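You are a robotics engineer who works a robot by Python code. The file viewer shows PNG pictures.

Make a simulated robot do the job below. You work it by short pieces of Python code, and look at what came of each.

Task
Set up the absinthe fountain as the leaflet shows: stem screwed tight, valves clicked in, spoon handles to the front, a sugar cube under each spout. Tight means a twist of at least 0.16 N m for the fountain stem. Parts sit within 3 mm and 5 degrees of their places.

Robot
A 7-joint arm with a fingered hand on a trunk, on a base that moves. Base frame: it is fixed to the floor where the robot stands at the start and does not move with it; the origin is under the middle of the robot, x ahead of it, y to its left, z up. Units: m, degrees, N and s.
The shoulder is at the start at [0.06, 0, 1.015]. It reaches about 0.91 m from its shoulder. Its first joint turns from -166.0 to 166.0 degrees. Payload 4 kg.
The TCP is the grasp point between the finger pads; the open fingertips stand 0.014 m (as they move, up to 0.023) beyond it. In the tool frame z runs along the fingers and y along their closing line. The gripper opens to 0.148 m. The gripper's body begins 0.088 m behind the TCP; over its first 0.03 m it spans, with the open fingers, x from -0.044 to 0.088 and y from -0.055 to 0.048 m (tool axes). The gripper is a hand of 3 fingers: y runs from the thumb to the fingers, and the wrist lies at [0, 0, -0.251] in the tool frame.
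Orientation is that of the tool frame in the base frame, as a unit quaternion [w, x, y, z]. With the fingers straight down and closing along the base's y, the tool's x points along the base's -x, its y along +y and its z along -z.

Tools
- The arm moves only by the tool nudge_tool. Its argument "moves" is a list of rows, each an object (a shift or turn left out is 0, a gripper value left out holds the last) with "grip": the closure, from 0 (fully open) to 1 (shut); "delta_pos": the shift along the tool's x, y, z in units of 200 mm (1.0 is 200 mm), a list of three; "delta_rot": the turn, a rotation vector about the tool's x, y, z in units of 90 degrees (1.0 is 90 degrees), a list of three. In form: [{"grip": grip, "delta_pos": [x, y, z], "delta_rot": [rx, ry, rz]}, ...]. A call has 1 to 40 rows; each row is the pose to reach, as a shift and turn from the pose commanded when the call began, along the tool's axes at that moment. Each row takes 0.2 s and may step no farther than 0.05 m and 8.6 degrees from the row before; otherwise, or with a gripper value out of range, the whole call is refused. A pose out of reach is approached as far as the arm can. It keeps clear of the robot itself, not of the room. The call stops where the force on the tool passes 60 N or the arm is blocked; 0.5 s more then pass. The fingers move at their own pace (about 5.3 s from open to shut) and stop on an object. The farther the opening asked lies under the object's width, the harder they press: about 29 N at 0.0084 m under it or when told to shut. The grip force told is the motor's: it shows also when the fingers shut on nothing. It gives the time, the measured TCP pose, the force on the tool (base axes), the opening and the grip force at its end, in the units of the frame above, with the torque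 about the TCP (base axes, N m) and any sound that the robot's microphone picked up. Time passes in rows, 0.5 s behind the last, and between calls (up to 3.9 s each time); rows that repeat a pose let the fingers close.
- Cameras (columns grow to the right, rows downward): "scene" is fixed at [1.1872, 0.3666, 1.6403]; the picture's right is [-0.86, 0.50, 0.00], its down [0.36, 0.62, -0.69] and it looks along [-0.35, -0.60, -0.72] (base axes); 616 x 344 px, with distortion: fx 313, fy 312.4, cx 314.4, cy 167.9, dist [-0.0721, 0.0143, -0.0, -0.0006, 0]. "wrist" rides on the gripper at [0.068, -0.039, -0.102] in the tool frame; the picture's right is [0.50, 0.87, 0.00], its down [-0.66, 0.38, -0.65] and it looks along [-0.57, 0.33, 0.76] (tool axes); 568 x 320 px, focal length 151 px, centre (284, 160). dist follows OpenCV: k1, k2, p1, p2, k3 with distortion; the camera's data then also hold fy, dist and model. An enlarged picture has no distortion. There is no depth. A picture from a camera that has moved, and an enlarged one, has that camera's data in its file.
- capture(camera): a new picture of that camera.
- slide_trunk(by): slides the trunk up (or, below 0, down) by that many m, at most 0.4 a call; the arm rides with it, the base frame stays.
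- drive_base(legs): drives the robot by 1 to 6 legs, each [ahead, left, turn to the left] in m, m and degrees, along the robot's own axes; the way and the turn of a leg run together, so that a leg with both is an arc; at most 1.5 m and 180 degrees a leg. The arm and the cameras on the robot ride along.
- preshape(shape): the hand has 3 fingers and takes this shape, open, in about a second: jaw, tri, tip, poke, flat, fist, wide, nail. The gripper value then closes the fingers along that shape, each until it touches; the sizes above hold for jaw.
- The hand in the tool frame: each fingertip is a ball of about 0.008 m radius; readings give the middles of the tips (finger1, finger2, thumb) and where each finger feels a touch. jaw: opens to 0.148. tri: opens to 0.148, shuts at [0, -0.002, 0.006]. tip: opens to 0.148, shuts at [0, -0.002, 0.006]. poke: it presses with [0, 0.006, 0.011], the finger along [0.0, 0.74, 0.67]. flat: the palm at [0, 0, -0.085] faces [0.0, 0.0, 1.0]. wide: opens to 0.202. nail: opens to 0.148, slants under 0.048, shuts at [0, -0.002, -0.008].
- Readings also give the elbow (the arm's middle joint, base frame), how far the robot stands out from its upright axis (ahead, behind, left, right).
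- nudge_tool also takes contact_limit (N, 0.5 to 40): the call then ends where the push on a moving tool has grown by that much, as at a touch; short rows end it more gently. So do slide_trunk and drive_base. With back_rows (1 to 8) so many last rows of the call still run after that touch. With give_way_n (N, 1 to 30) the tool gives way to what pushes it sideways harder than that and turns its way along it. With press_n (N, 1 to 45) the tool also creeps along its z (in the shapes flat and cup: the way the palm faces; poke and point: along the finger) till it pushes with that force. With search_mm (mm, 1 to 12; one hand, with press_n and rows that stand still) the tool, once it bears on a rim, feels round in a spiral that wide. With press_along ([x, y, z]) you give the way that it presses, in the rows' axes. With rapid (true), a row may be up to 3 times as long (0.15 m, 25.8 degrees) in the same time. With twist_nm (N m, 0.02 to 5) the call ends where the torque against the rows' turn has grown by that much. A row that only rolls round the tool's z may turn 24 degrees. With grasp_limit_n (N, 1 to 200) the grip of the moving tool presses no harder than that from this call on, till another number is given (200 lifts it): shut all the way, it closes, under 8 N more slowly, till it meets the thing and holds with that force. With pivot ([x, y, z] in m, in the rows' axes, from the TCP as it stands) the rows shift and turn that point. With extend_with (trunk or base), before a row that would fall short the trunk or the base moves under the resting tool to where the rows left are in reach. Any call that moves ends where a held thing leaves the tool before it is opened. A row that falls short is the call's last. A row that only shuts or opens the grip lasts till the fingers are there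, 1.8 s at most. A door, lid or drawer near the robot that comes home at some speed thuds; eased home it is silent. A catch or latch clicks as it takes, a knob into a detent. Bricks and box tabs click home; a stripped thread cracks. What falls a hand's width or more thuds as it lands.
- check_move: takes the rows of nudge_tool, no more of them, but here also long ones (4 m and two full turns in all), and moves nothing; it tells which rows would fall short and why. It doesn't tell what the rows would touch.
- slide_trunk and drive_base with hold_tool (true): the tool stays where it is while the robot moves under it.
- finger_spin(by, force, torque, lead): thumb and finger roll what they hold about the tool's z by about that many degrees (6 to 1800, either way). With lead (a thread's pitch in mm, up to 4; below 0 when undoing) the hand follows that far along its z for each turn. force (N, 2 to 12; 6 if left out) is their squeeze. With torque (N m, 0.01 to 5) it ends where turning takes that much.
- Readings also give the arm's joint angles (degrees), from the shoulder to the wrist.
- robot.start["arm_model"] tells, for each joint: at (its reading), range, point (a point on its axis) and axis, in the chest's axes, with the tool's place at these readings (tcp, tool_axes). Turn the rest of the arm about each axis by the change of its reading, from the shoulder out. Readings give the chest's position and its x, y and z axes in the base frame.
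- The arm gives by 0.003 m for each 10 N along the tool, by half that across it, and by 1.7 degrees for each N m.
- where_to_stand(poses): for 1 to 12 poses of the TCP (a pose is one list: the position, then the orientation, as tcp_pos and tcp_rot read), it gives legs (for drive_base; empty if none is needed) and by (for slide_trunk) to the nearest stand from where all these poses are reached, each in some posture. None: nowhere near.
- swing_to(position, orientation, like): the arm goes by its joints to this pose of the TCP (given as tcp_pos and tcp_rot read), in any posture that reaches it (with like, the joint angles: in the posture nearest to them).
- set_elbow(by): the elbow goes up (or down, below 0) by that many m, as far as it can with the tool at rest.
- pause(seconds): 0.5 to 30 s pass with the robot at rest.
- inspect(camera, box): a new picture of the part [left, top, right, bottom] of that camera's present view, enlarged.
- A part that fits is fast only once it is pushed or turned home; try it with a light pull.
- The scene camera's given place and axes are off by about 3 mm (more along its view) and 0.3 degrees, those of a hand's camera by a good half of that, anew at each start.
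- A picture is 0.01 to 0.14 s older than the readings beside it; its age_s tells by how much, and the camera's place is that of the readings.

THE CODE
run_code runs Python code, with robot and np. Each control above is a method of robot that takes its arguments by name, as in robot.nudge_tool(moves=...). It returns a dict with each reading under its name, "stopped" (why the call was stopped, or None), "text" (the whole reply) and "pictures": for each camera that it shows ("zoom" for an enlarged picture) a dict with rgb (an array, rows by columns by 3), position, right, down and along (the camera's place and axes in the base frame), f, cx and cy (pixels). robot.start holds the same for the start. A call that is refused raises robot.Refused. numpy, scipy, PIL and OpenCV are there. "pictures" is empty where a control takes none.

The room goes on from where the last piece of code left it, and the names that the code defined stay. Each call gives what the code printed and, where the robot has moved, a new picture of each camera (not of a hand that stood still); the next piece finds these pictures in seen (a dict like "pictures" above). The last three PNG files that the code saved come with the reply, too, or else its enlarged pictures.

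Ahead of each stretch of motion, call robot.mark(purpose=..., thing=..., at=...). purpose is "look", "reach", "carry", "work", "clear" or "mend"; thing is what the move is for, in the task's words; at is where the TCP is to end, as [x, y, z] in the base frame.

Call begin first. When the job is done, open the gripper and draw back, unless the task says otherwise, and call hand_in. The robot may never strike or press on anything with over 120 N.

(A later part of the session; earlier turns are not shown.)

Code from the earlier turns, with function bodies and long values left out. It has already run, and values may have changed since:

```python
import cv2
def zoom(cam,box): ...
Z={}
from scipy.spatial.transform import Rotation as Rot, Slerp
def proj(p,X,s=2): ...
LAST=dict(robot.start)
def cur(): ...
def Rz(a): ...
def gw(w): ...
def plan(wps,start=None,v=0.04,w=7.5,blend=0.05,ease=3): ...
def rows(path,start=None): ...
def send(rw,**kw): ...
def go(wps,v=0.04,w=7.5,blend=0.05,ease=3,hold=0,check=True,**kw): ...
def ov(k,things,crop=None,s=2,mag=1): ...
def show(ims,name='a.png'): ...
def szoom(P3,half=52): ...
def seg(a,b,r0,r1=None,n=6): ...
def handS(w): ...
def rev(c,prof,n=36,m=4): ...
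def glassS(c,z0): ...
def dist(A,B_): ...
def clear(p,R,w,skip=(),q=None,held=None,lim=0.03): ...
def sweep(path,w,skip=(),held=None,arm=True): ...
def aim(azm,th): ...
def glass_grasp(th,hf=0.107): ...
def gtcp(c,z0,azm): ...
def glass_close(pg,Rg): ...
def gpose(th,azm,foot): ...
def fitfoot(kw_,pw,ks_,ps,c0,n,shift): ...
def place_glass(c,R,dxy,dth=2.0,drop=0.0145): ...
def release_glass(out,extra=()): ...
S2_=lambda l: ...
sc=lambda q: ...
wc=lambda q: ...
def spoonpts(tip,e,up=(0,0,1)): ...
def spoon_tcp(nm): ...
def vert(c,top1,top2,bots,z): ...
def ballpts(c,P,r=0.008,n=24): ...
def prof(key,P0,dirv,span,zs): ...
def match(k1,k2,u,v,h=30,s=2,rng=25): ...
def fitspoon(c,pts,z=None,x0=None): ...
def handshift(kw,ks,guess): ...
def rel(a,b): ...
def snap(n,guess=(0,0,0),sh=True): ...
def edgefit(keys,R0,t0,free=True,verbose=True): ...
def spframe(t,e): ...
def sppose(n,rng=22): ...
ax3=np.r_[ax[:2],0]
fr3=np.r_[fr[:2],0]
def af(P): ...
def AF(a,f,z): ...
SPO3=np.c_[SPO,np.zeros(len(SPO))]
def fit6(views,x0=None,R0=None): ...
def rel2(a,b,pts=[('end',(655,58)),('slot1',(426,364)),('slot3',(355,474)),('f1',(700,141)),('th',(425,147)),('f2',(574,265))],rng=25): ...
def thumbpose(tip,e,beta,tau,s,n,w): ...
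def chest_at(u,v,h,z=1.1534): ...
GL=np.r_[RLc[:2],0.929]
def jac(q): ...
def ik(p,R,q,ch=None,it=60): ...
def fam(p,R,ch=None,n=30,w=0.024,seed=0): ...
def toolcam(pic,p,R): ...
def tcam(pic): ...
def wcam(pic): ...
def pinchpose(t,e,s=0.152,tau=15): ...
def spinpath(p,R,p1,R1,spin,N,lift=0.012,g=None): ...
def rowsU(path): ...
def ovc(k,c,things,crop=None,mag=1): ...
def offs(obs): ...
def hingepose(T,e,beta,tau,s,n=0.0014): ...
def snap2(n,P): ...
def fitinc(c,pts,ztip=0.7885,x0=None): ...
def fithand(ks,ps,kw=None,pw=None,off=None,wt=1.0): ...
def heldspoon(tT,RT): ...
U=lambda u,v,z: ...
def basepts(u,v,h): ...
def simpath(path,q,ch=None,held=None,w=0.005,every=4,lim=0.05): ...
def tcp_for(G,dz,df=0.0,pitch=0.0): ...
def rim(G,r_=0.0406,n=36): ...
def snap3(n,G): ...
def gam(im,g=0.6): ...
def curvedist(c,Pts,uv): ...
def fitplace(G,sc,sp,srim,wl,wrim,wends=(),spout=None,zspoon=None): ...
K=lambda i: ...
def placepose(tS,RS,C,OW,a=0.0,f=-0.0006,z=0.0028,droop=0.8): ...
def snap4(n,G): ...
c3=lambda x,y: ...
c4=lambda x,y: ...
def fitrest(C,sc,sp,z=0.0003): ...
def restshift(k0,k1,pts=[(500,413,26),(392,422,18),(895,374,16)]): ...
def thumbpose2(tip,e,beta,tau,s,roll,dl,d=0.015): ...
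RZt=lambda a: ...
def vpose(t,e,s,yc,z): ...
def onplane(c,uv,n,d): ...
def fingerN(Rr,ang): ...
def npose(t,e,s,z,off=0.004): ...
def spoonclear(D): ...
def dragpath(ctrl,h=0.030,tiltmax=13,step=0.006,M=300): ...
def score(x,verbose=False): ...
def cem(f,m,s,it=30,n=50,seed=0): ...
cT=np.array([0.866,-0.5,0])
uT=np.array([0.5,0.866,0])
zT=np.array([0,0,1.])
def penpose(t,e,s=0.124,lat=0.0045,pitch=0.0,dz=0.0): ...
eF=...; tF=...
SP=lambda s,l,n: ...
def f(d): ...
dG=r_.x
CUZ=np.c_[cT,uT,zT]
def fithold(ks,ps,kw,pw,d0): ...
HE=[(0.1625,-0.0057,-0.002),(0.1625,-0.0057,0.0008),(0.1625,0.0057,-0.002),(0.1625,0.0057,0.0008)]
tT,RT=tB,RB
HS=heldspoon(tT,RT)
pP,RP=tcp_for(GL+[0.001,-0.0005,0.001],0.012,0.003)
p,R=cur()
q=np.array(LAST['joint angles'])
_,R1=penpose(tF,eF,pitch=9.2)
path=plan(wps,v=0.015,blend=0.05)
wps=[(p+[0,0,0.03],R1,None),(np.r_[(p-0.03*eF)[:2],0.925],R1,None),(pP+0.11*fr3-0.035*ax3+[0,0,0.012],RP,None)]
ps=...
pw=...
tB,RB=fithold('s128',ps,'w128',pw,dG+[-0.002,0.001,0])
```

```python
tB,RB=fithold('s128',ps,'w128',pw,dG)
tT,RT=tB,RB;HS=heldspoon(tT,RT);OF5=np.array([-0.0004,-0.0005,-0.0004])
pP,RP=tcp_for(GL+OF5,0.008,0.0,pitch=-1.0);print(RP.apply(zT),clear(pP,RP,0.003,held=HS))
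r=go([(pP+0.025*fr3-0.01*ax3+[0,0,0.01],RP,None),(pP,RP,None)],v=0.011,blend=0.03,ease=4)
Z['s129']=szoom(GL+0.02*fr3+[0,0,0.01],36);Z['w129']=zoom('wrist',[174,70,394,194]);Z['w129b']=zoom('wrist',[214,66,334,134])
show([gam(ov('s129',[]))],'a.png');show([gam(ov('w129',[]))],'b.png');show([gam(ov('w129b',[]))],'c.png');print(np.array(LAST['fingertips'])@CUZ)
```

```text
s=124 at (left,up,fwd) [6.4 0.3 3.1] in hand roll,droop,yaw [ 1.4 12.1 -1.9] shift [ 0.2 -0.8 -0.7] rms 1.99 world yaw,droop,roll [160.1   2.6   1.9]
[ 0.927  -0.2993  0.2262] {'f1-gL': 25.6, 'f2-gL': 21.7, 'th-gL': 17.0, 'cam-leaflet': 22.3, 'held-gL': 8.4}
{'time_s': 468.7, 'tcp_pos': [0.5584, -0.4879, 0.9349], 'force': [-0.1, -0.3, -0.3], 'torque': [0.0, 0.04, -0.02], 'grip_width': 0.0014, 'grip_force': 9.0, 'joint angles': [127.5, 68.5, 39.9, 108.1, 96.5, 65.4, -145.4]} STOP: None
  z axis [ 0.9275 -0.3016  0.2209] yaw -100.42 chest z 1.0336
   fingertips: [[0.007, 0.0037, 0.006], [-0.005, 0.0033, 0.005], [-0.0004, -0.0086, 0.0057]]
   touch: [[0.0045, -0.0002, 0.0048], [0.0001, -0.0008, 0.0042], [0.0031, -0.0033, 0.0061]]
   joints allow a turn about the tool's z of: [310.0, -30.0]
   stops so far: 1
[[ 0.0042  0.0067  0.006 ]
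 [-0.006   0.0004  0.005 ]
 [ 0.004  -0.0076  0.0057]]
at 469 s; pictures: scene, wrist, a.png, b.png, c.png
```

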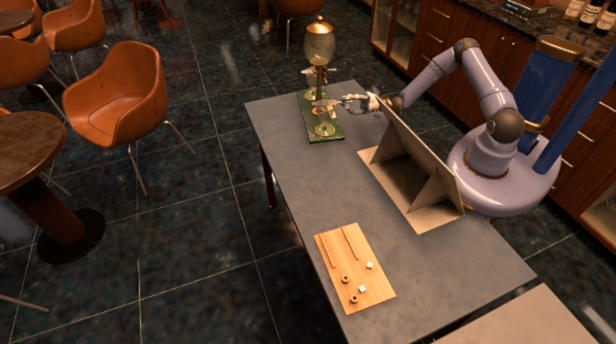

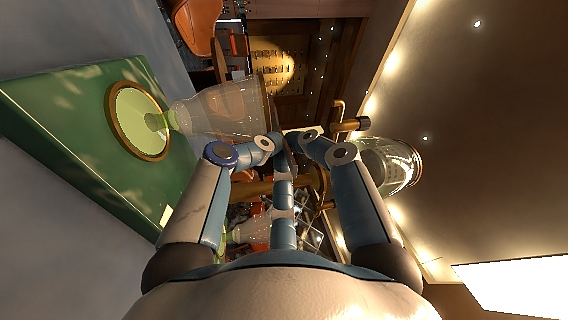

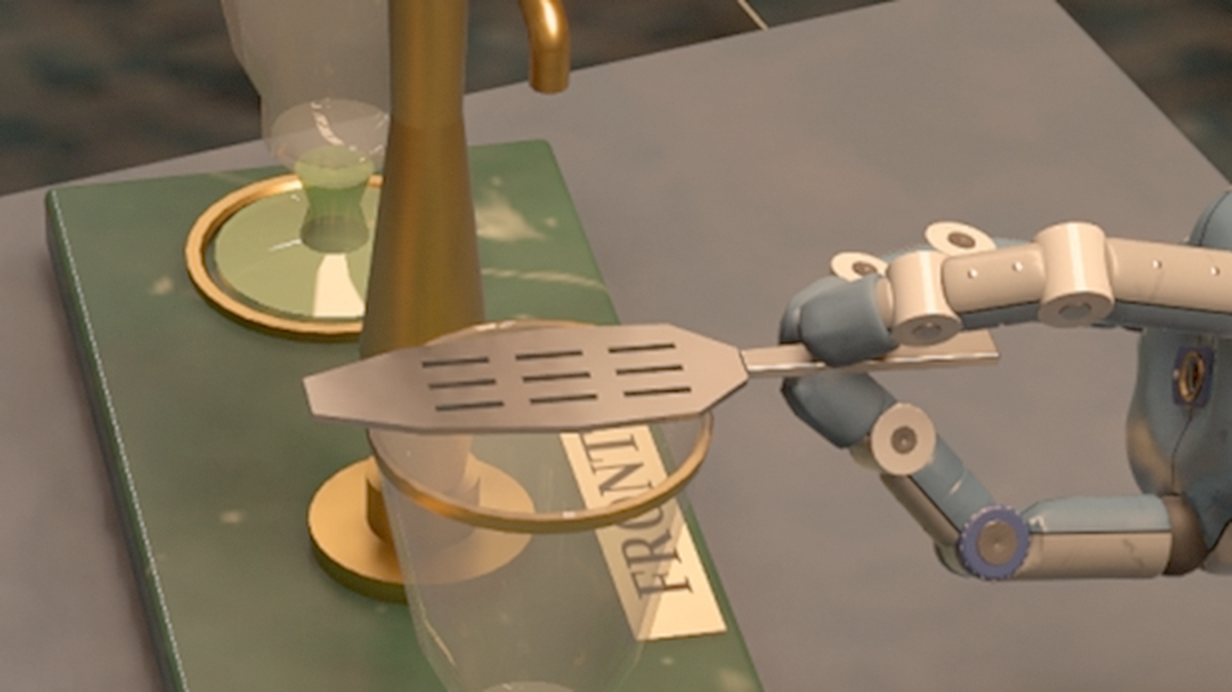

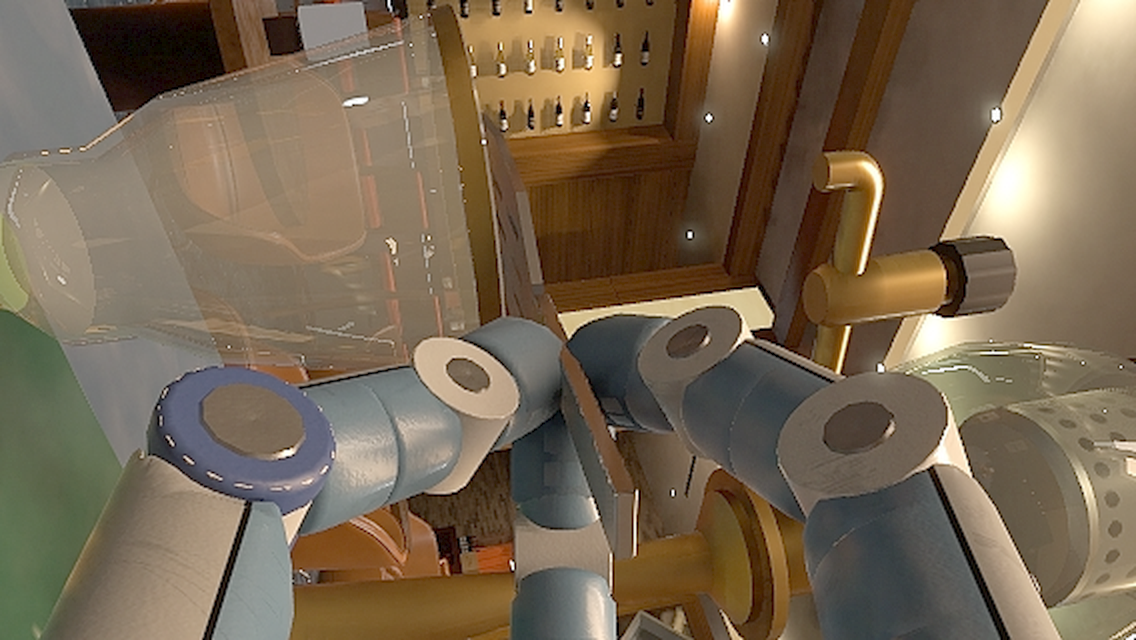

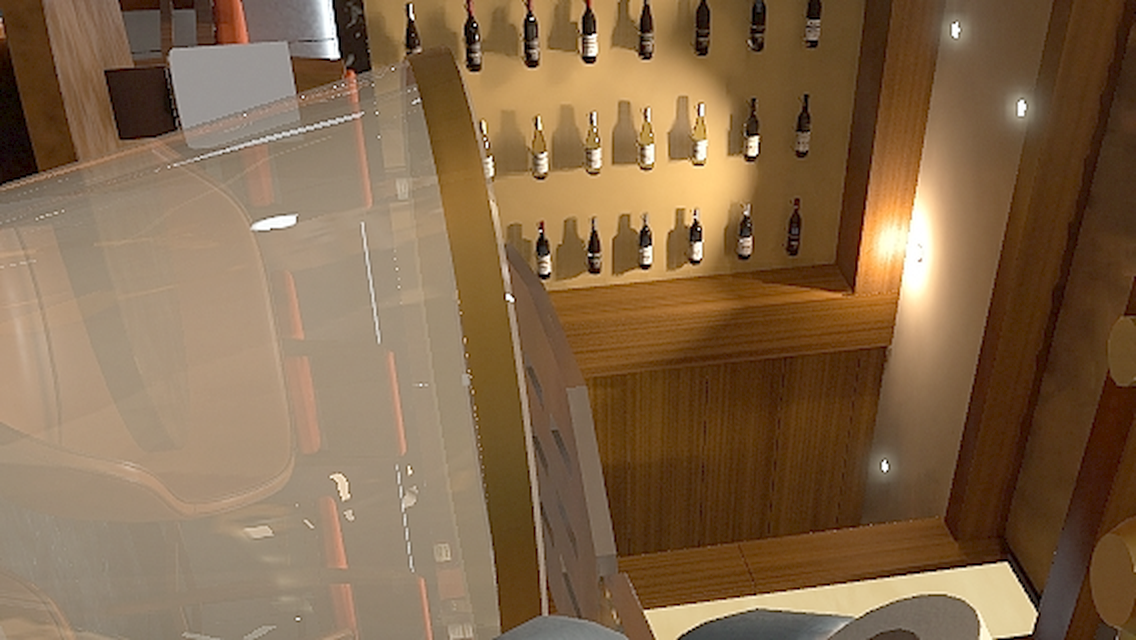

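```python
ps={0:(303,379),13:(311,414),1:(404,348),12:(423,427),2:(549,327),11:(574,428),3:(672,324),10:(697,411),4:(740,349),9:(748,379),7:(999,356)}
sp={K(i):uv for i,uv in ps.items()}
srim=[(370,428),(712,422),(540,320),(550,522),(450,507),(660,492)]
wl=[('w129b',{(0,-0.007,0):(516,246),(0.0886,-0.0183,-0.002):(567,388),(0.0886,-0.0183,0):(585,386),(0.1028,-0.0061,-0.002):(597,556),(0.1028,-0.0061,0):(615,555),(0.1032,-0.0039,0.0008):(626,573)}),('w129',dict(zip(HE,((616,491),(638,489),(614,558),(636,555)))))]
tS,RS,CL,OW=fitplace(GL,'s129',sp,srim,wl,('w129b',[(478,135),(497,205),(515,300),(530,400),(540,500),(548,600)]),wends=[(0,46)])
show([gam(ov('s129',[rim(CL),tS+RS.apply(SPO3)],(280,280,1020,560),mag=2))],'a.png')
cwb=wcam(Z['w129b']);im=ov('w129b',[])
for u,v in proj(cwb,np.r_[rim(CL,n=72),tS+RS.apply(SPO3)]+OW): cv2.circle(im,(int(u),int(v)),2,(0,255,255),-1)
show([gam(im)],'b.png')
```

```text
s54 a,f,z mm [-3.9  0.6  5.5] +- [0.3 0.3 0.2] roll,droop,yaw [ 0.8 -1.2 -1.4] +- [0.4 0.1 0.2] wrist off [-0.3  1.2  1.6] rim vs ring a,f [-1.1 -0.1] rms 2.56
at 469 s; pictures: a.png, b.png
```

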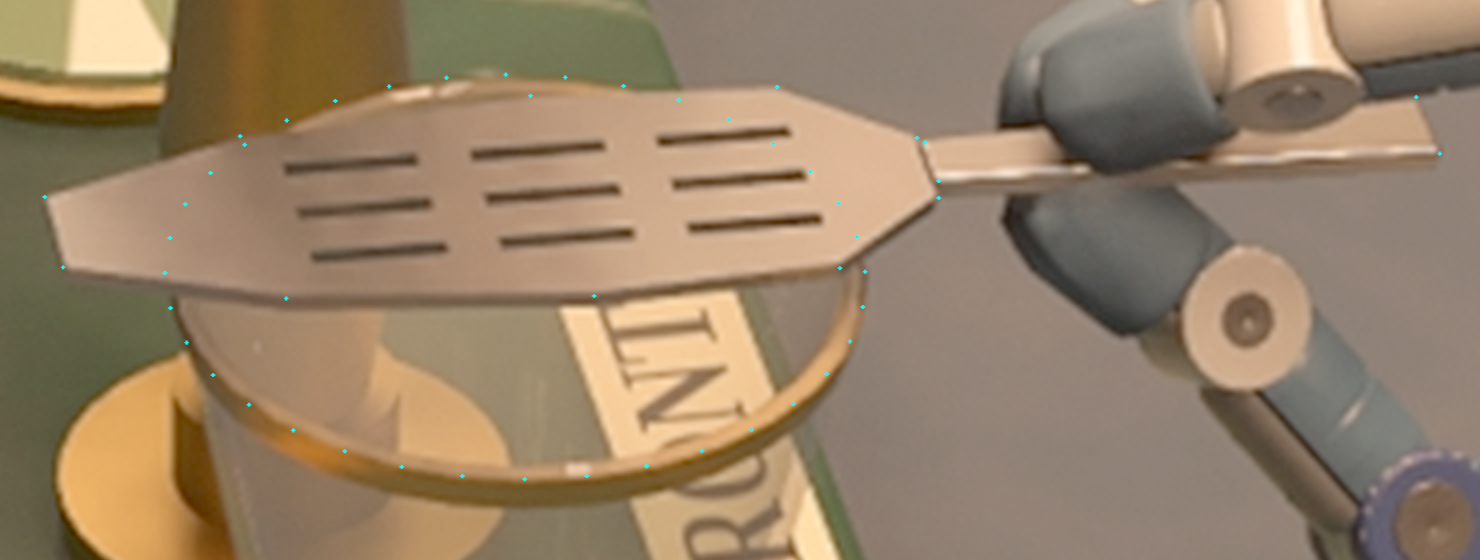

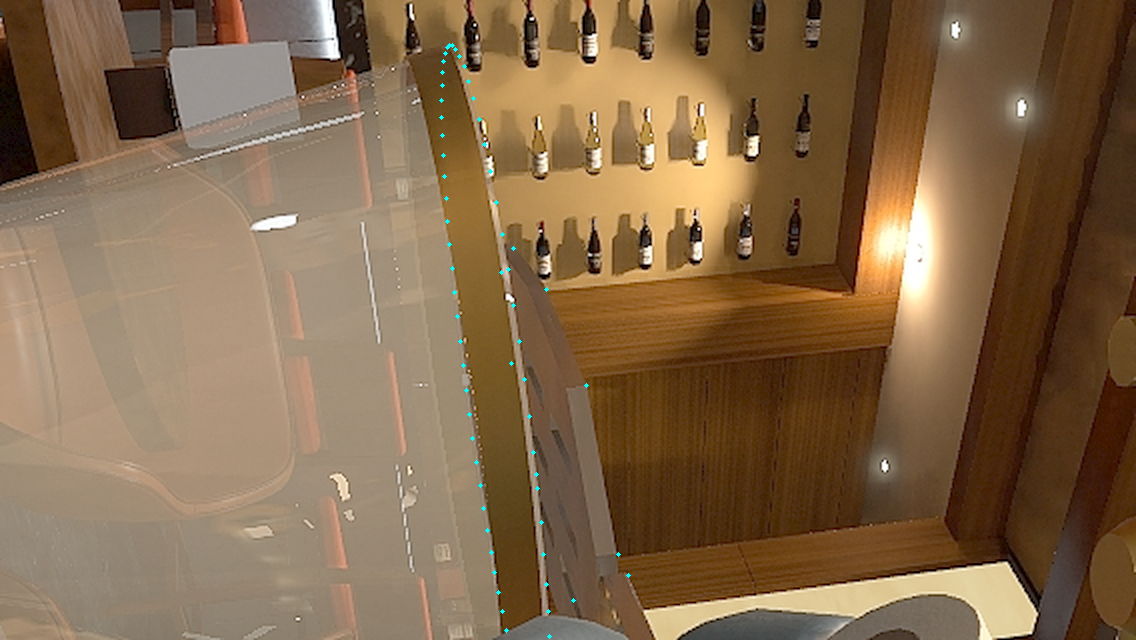

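```python
def placepose2(tS,RS,C,OW,a=0.0,f=0.0,z=0.002,droop=0.0,yaw=0.0):
    p,R=cur();Rn=Rz(yaw)*spframe(None,fr3)*Rot.from_euler('y',-droop,degrees=True);dR=Rn*RS.inv()
    P54=tS+RS.apply([0.054,0,-0.002])+OW;T=C+OW+a*ax3+f*fr3+[0,0,z];return T+dR.apply(p-P54),dR*R
CL=GL-0.0006*ax3
p2,R2=placepose2(tS,RS,CL,OW,z=0.0022,yaw=0.7);print(p2-cur()[0],clear(p2,R2,0.003))
r=go([(p2,R2,None)],v=0.002,w=1,ease=2)
def snap5(n):
    Z['s%d'%n]=szoom(GL+0.02*fr3+[0,0,0.01],36);Z['w%d'%n]=zoom('wrist',[174,70,394,194]);Z['w%db'%n]=zoom('wrist',[214,66,334,134])
    show([gam(ov('s%d'%n,[]))],'a.png');show([gam(ov('w%d'%n,[]))],'b.png');show([gam(ov('w%db'%n,[]))],'c.png')
snap5(130);print(cur()[0]-p2)
```

```text
[ 0.0011  0.0014 -0.0019] {'f1-gL': 25.2, 'f2-gL': 21.2, 'th-gL': 18.4, 'cam-leaflet': 20.7}
{'time_s': 470.0, 'tcp_pos': [0.5595, -0.4889, 0.9332], 'force': [0.0, 0.5, -0.6], 'torque': [0.03, 0.03, -0.01], 'grip_width': 0.0015, 'grip_force': 9.3, 'joint angles': [127.1, 68.0, 39.3, 107.0, 94.3, 65.2, -142.0]} STOP: None
  z axis [ 0.9384 -0.274   0.2105] yaw -98.8 chest z 1.0336
   fingertips: [[0.007, 0.0037, 0.006], [-0.005, 0.0033, 0.005], [-0.0004, -0.0086, 0.0057]]
   touch: [[0.0046, -0.0004, 0.005], [0.0, -0.0001, 0.0046], [0.0024, -0.0026, 0.0055]]
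   joints allow a turn about the tool's z of: [310.0, -30.0]
   stops so far: 1
[-0.     -0.0024  0.0002]
at 470 s; pictures: scene, wrist, a.png, b.png, c.png
```

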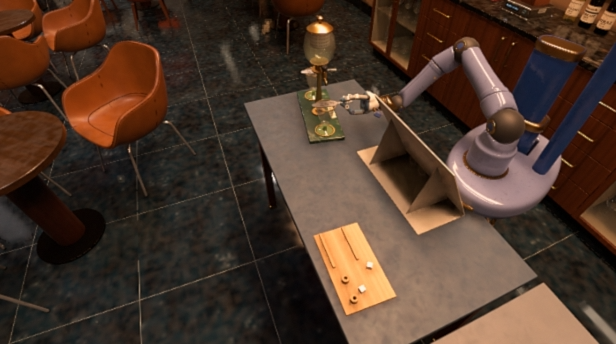

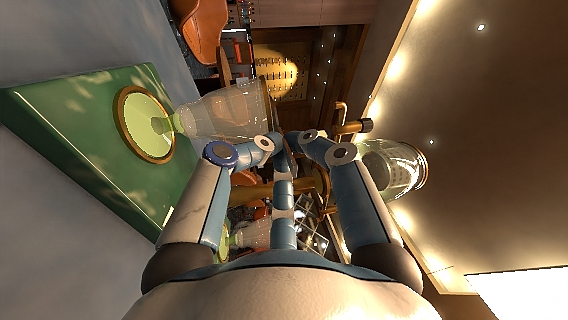

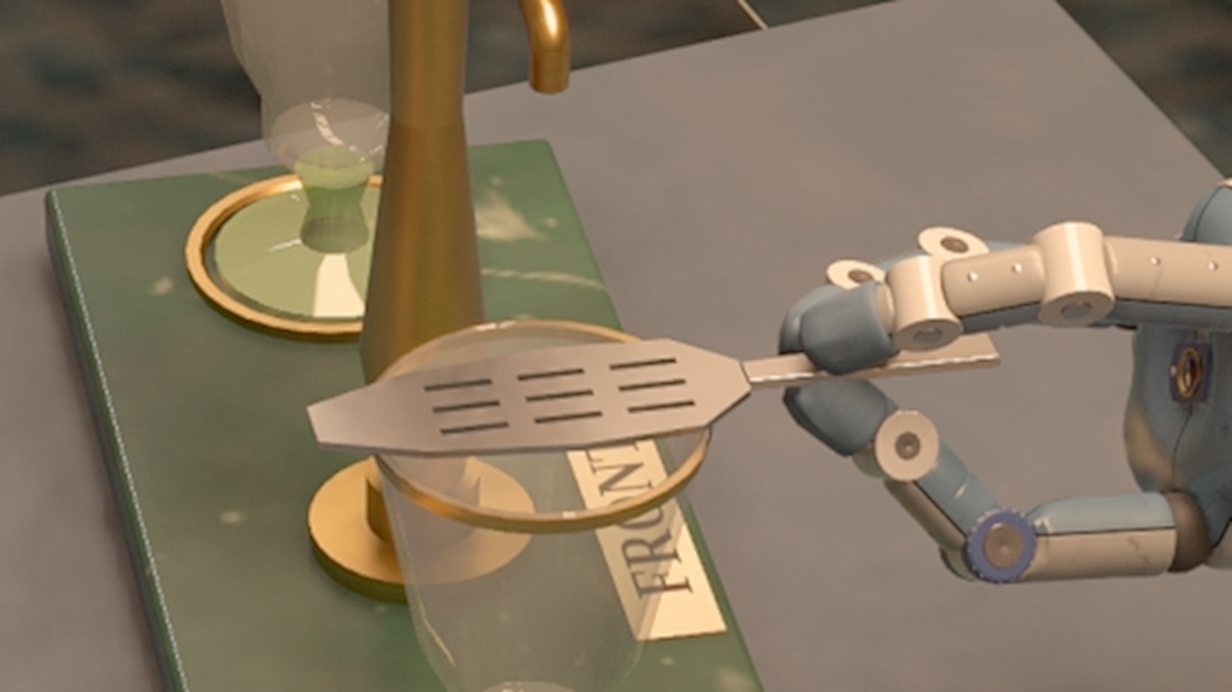

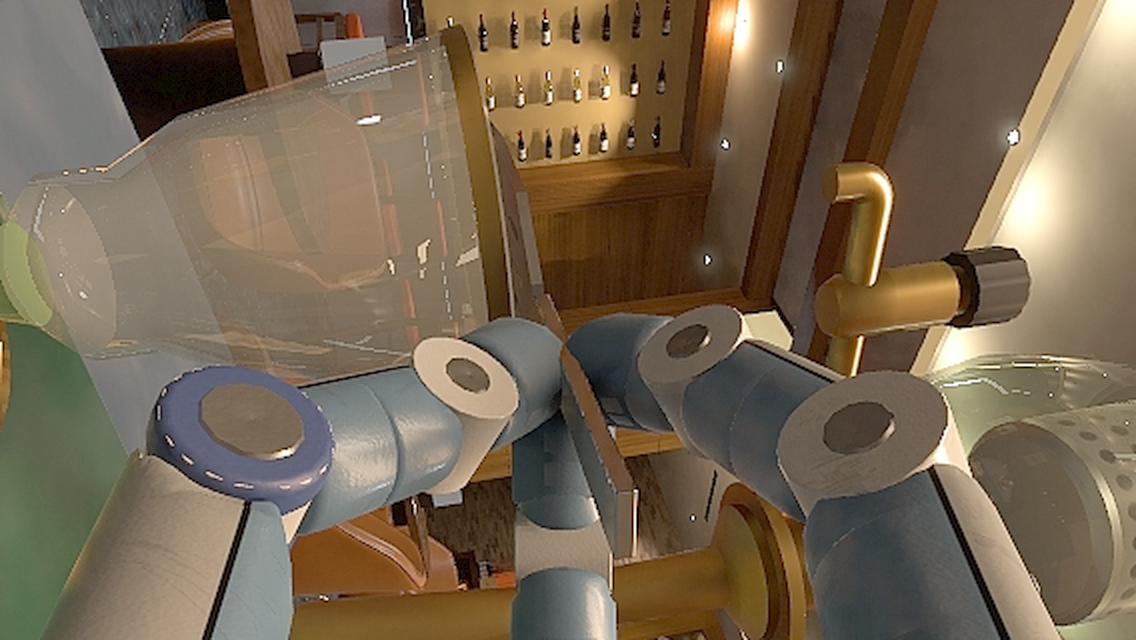

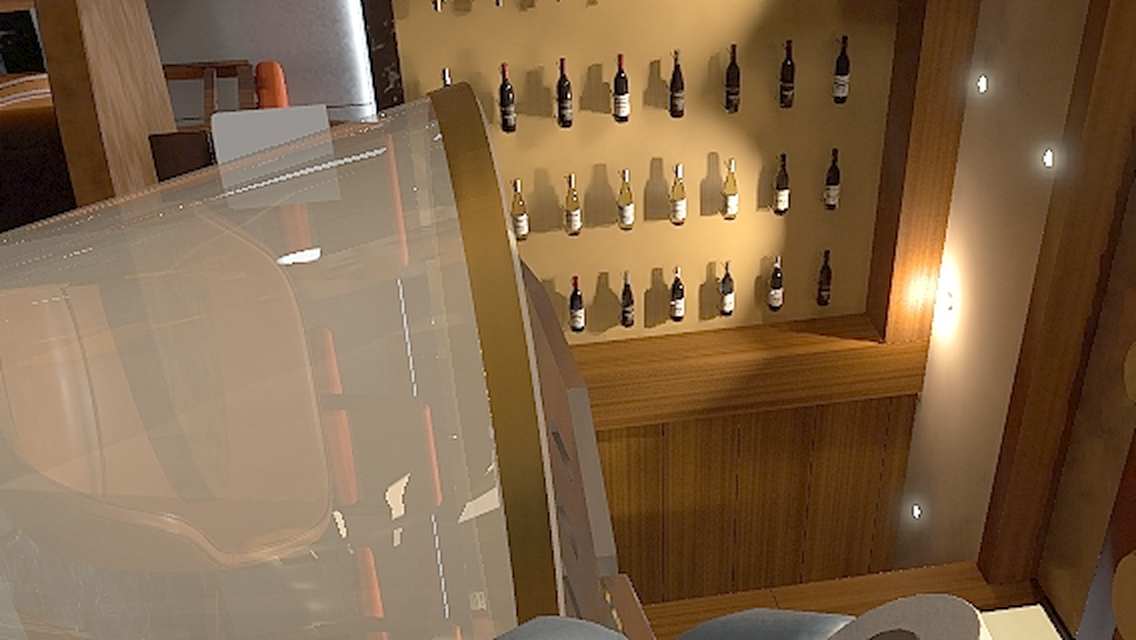

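```python
ps={0:(306,407),13:(317,442),1:(406,373),12:(429,451),2:(551,346),11:(579,447),3:(673,339),10:(702,425),4:(742,361),9:(752,391),7:(1000,360),6:(989,333)}
sp={K(i):uv for i,uv in ps.items()}
srim=[(369,428),(713,422),(545,319),(550,522),(450,507),(660,492),(400,362)]
wl=[('w130b',{(0.0886,-0.0183,-0.002):(567,389),(0.0886,-0.0183,0):(585,388),(0.1028,-0.0061,-0.002):(597,557),(0.1028,-0.0061,0):(615,556),(0.1032,-0.0039,0.0008):(626,574)}),('w130',dict(zip(HE,((616,491),(638,489),(614,558),(636,555)))))]
tS,RS,C_,OW=fitplace(GL,'s130',sp,srim,wl,('w130b',[(490,140),(505,200),(526,300),(541,400),(554,500),(565,600)]),wends=[(0,81)])
show([gam(ov('s130',[rim(C_),tS+RS.apply(SPO3)],(280,280,1020,560),mag=2))],'a.png')
show([gam(ov('g128',[rim(GL,0.0402)],(460,190,790,400),mag=4))],'b.png')
```

```text
s54 a,f,z mm [-0.6  0.4  2.8] +- [0.2 0.6 0.2] roll,droop,yaw [-0.3  0.   0.1] +- [0.4 0.1 0.2] wrist off [-0.1 -1.   0.5] rim vs ring a,f [-0.5  0.2] rms 1.6
at 470 s; pictures: a.png, b.png
```

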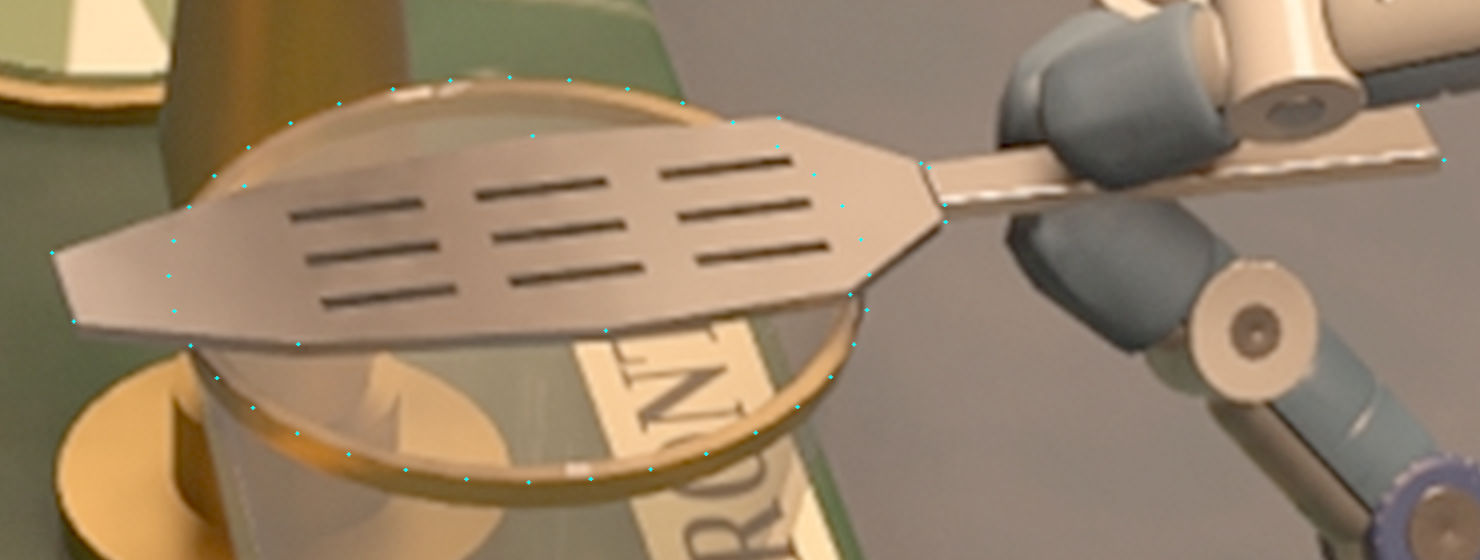

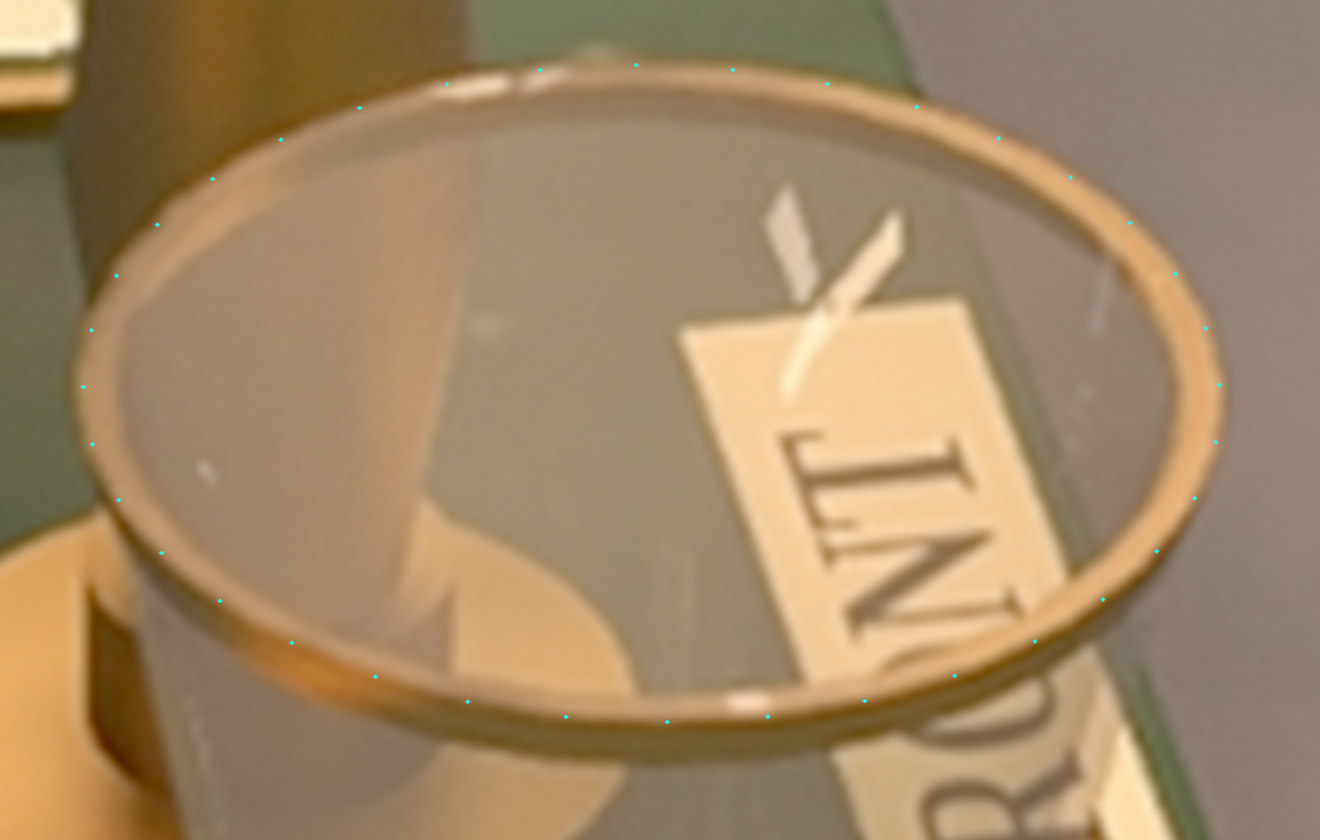

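```python
p,R=cur();dl=0.0006*ax3-0.0004*fr3+[0,0,-0.0027]
r=send(rows([(p+dl*f,R,1.0) for f in (0.2,0.5,0.8,1)]));snap5(131);print(cur()[0]-p)
```

```text
{'time_s': 471.3, 'tcp_pos': [0.5612, -0.4877, 0.9315], 'force': [0.7, 0.1, -1.0], 'torque': [0.0, 0.03, 0.0], 'grip_width': 0.0014, 'grip_force': 9.0, 'joint angles': [126.8, 68.3, 39.0, 106.4, 93.7, 65.3, -141.6]} STOP: None
  z axis [ 0.9408 -0.2681  0.2074] yaw -98.57 chest z 1.0336
   fingertips: [[0.007, 0.0037, 0.006], [-0.005, 0.0033, 0.005], [-0.0004, -0.0086, 0.0057]]
   touch: [[0.0041, -0.0009, 0.0049], [0.0002, 0.0001, 0.0051], [0.0021, -0.0027, 0.0058]]
   joints allow a turn about the tool's z of: [310.0, -30.0]
   stops so far: 1
[ 0.0017  0.0012 -0.0017]
at 471 s; pictures: scene, wrist, a.png, b.png, c.png
```

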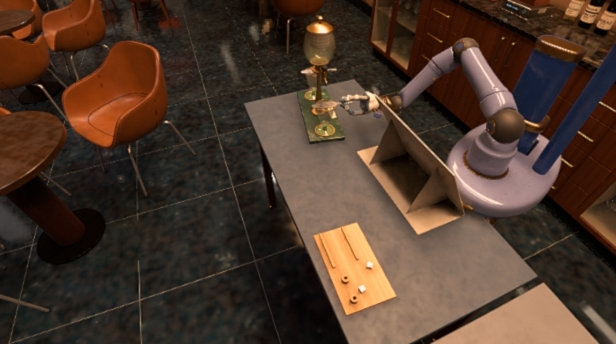

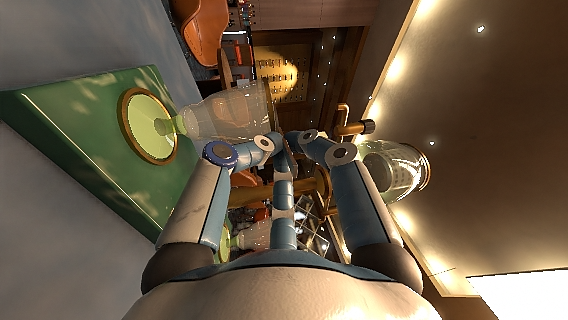

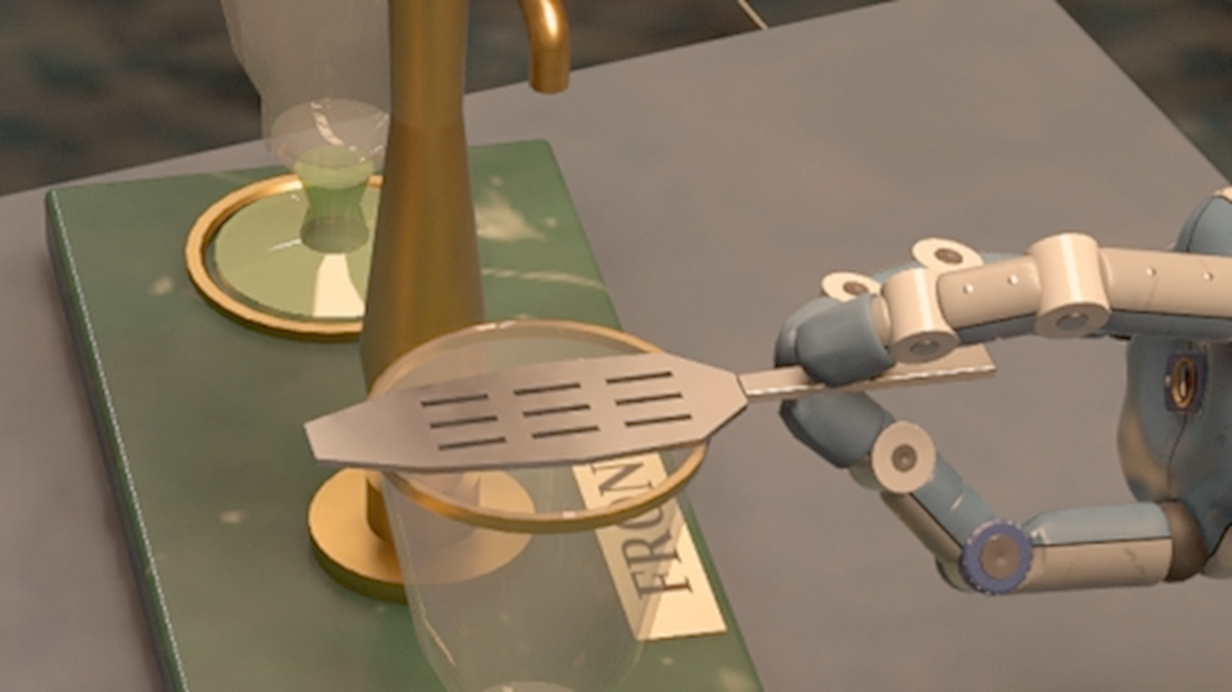

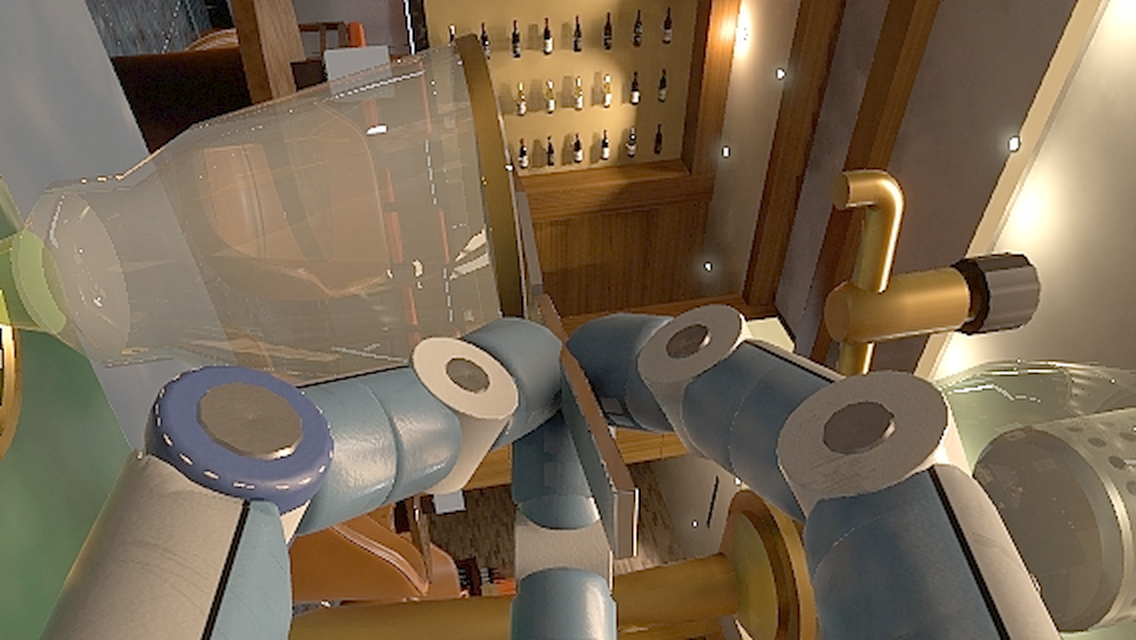

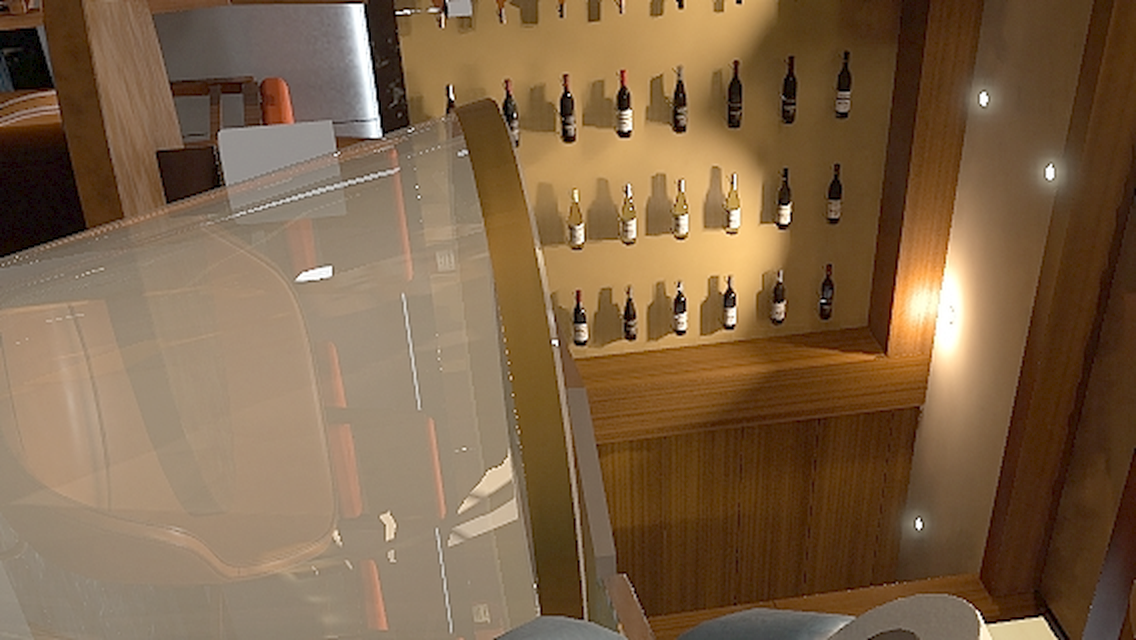

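```python
ps={0:(304,424),13:(316,458),1:(403,388),12:(428,467),2:(548,360),11:(577,461),3:(669,352),10:(699,438),4:(738,374),9:(749,403),7:(996,371)}
sp={K(i):uv for i,uv in ps.items()}
wl=[('w131b',{(0.0886,-0.0183,-0.002):(567,389),(0.0886,-0.0183,0):(585,388),(0.1028,-0.0061,-0.002):(597,557),(0.1028,-0.0061,0):(615,556),(0.1032,-0.0039,0.0008):(626,574)}),('w131',dict(zip(HE,((616,491),(638,489),(614,558),(636,555)))))]
tS,RS,C_,OW=fitplace(GL,'s131',sp,srim,wl,('w131b',[(516,150),(529,200),(551,300),(566,400),(578,500),(587,600)]),wends=[(0,98)])
fitrest(GL,'s131',sp,0.0005)
```

```text
s54 a,f,z mm [ 1.3 -0.5  0.3] +- [0.2 0.6 0.2] roll,droop,yaw [-0.2  0.1  0.8] +- [0.4 0.1 0.2] wrist off [ 0.9 -0.5  1.4] rim vs ring a,f [-0.4  0.2] rms 1.69
off target a,f mm [1.1 0.3] yaw 0.7 rms 2.28
at 471 s; pictures: none, as the robot has not moved
```

```python
p,R=cur();dl=-0.001*ax3+0.0003*fr3+[0,0,-0.0002]
robot.mark(purpose='clear',thing='spoon',at=[float(x) for x in p+0.07*fr3])
r=send(rows([(p+dl*0.4,R,1.0),(p+dl*0.8,R,gw(0.006)),(p+dl,R,gw(0.012)),(p+dl,R,gw(0.018)),(p+dl,R,gw(0.024))]));snap5(132)
```

```text
{'time_s': 473.4, 'tcp_pos': [0.5608, -0.4891, 0.931], 'force': [-0.2, -0.9, 0.2], 'torque': [0.04, 0.04, 0.0], 'grip_width': 0.022, 'grip_force': 0.1, 'joint angles': [126.7, 68.4, 39.0, 106.2, 93.6, 65.4, -141.4]} STOP: None
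  z axis [ 0.9399 -0.2696  0.2097] yaw -98.57 chest z 1.0336
   mean force: [-0.03, -0.04, -0.03]
   fingertips: [[0.0171, 0.0101, 0.0067], [-0.0172, 0.01, 0.006], [0.0002, -0.0195, 0.0059]]
   joints allow a turn about the tool's z of: [310.0, -30.0]
   stops so far: 1
at 473 s; pictures: scene, wrist, a.png, b.png, c.png
```

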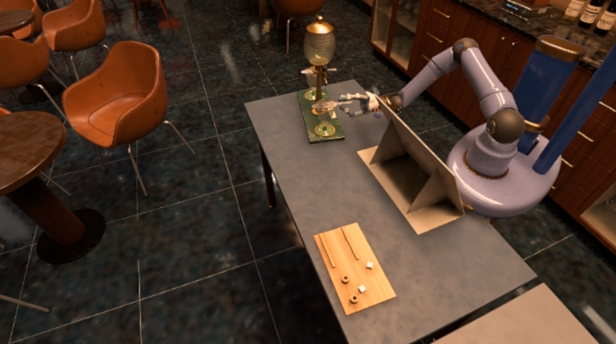

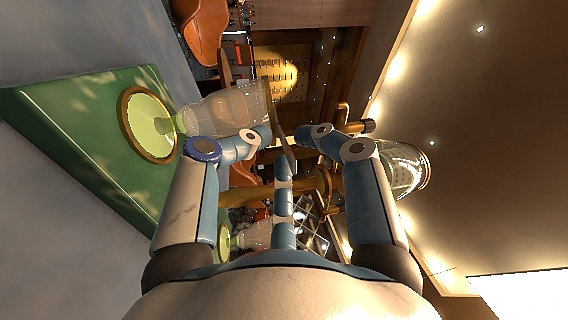

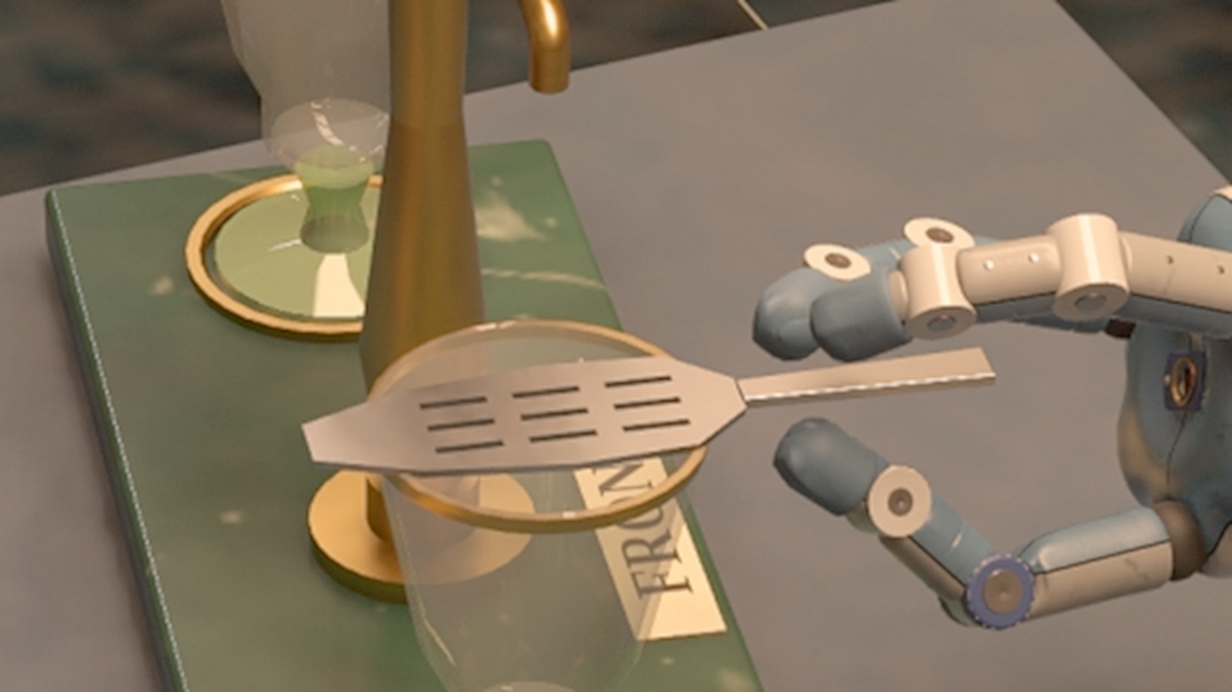

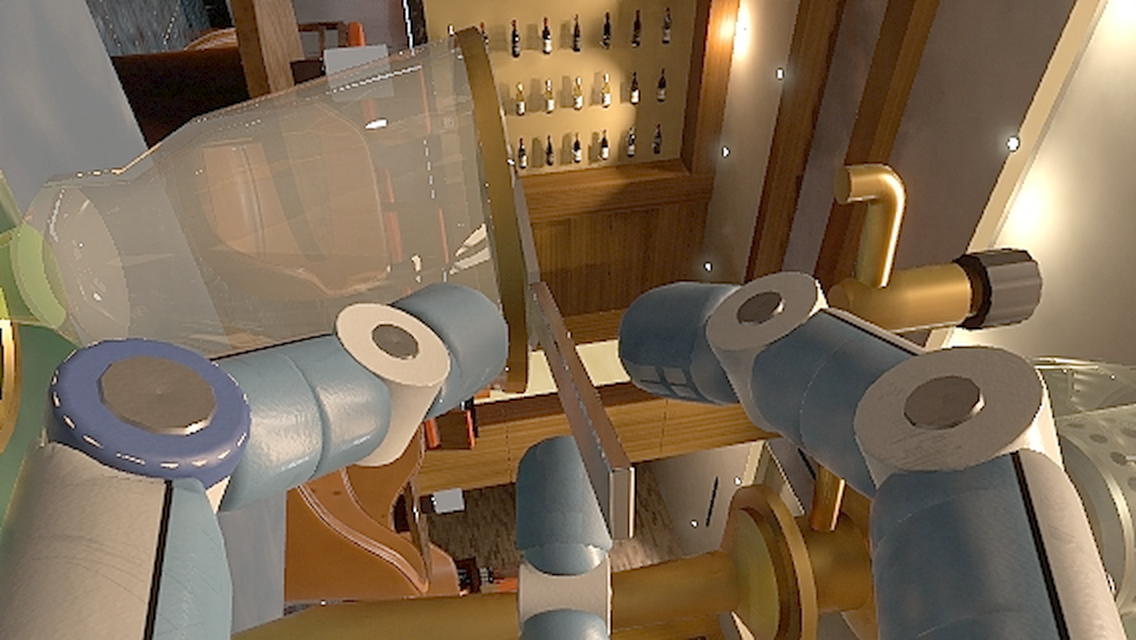

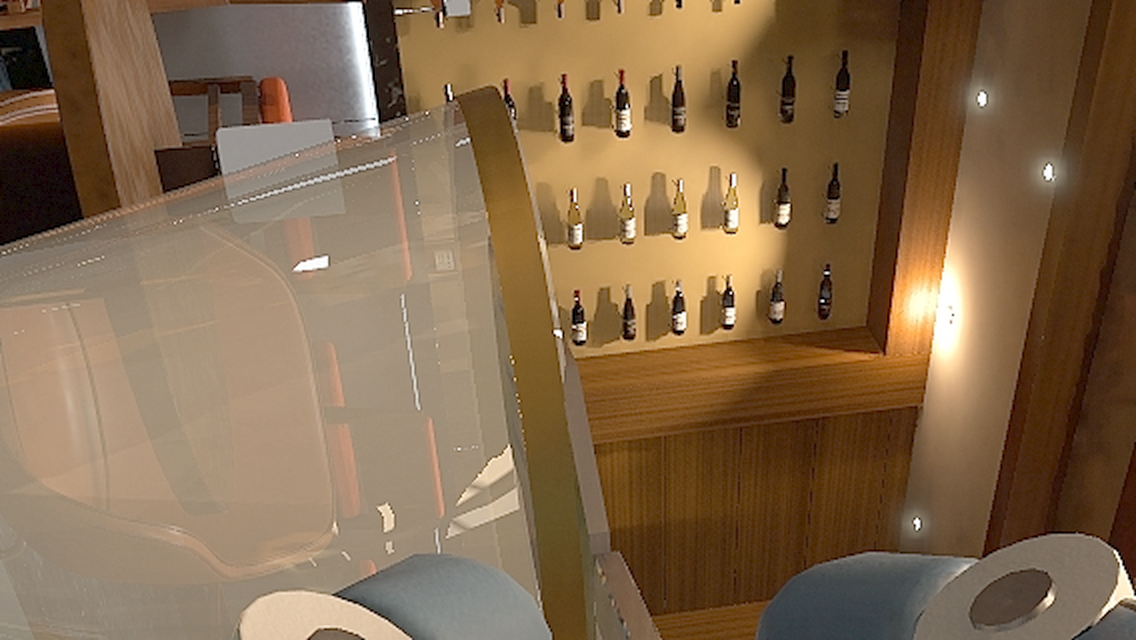

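```python
ps={0:(302,426),13:(313,460),1:(401,390),12:(425,470),2:(546,364),11:(574,466),3:(668,357),10:(697,443),4:(737,379),9:(747,408),7:(995,376),6:(981,347)}
sp={K(i):uv for i,uv in ps.items()};xL=fitrest(GL,'s132',sp,0.0)
wl=[('w132b',{(0.0886,-0.0183,0):(579,370),(0.1028,-0.0061,-0.002):(591,535),(0.1028,-0.0061,0):(609,533),(0.1032,-0.0039,0.0008):(620,552)}),('w132',dict(zip(HE,((613,471),(635,468),(611,539),(633,535)))))]
tS,RS,C_,OW=fitplace(GL,'s132',sp,srim,wl,('w132b',[(521,150),(533,200),(554,300)]),wends=[(0,86)])
print(xL)
print([k for k in Z if not (k[0] in 'sw' and k[1:2].isdigit())])
Z['c0']=szoom([0.873,0.105,0.79],40);show([gam(ov('c0',[]))],'a.png')
```

```text
off target a,f mm [ 1.7 -0.4] yaw 0.4 rms 2.24
s54 a,f,z mm [ 1.5 -1.  -0.4] +- [0.3 0.6 0.2] roll,droop,yaw [-0.2  0.2  0.3] +- [0.5 0.1 0.2] wrist off [ 1.6 -1.6  1.2] rim vs ring a,f [-0.4  0.2] rms 1.74
[ 0.0017 -0.0004  0.0069]
['base', 'urn', 'stem', 'gl1', 'spoons', 'valves', 'gl2', 'full', 'rob', 'hand0', 'wb', 'rob2', 'legL', 'legR', 'room', 'rob3', 'above', 'sp2', 'room2', 'f0', 'f1', 'f2', 'fw', 'e0', 'g128']
at 473 s; pictures: a.png
```

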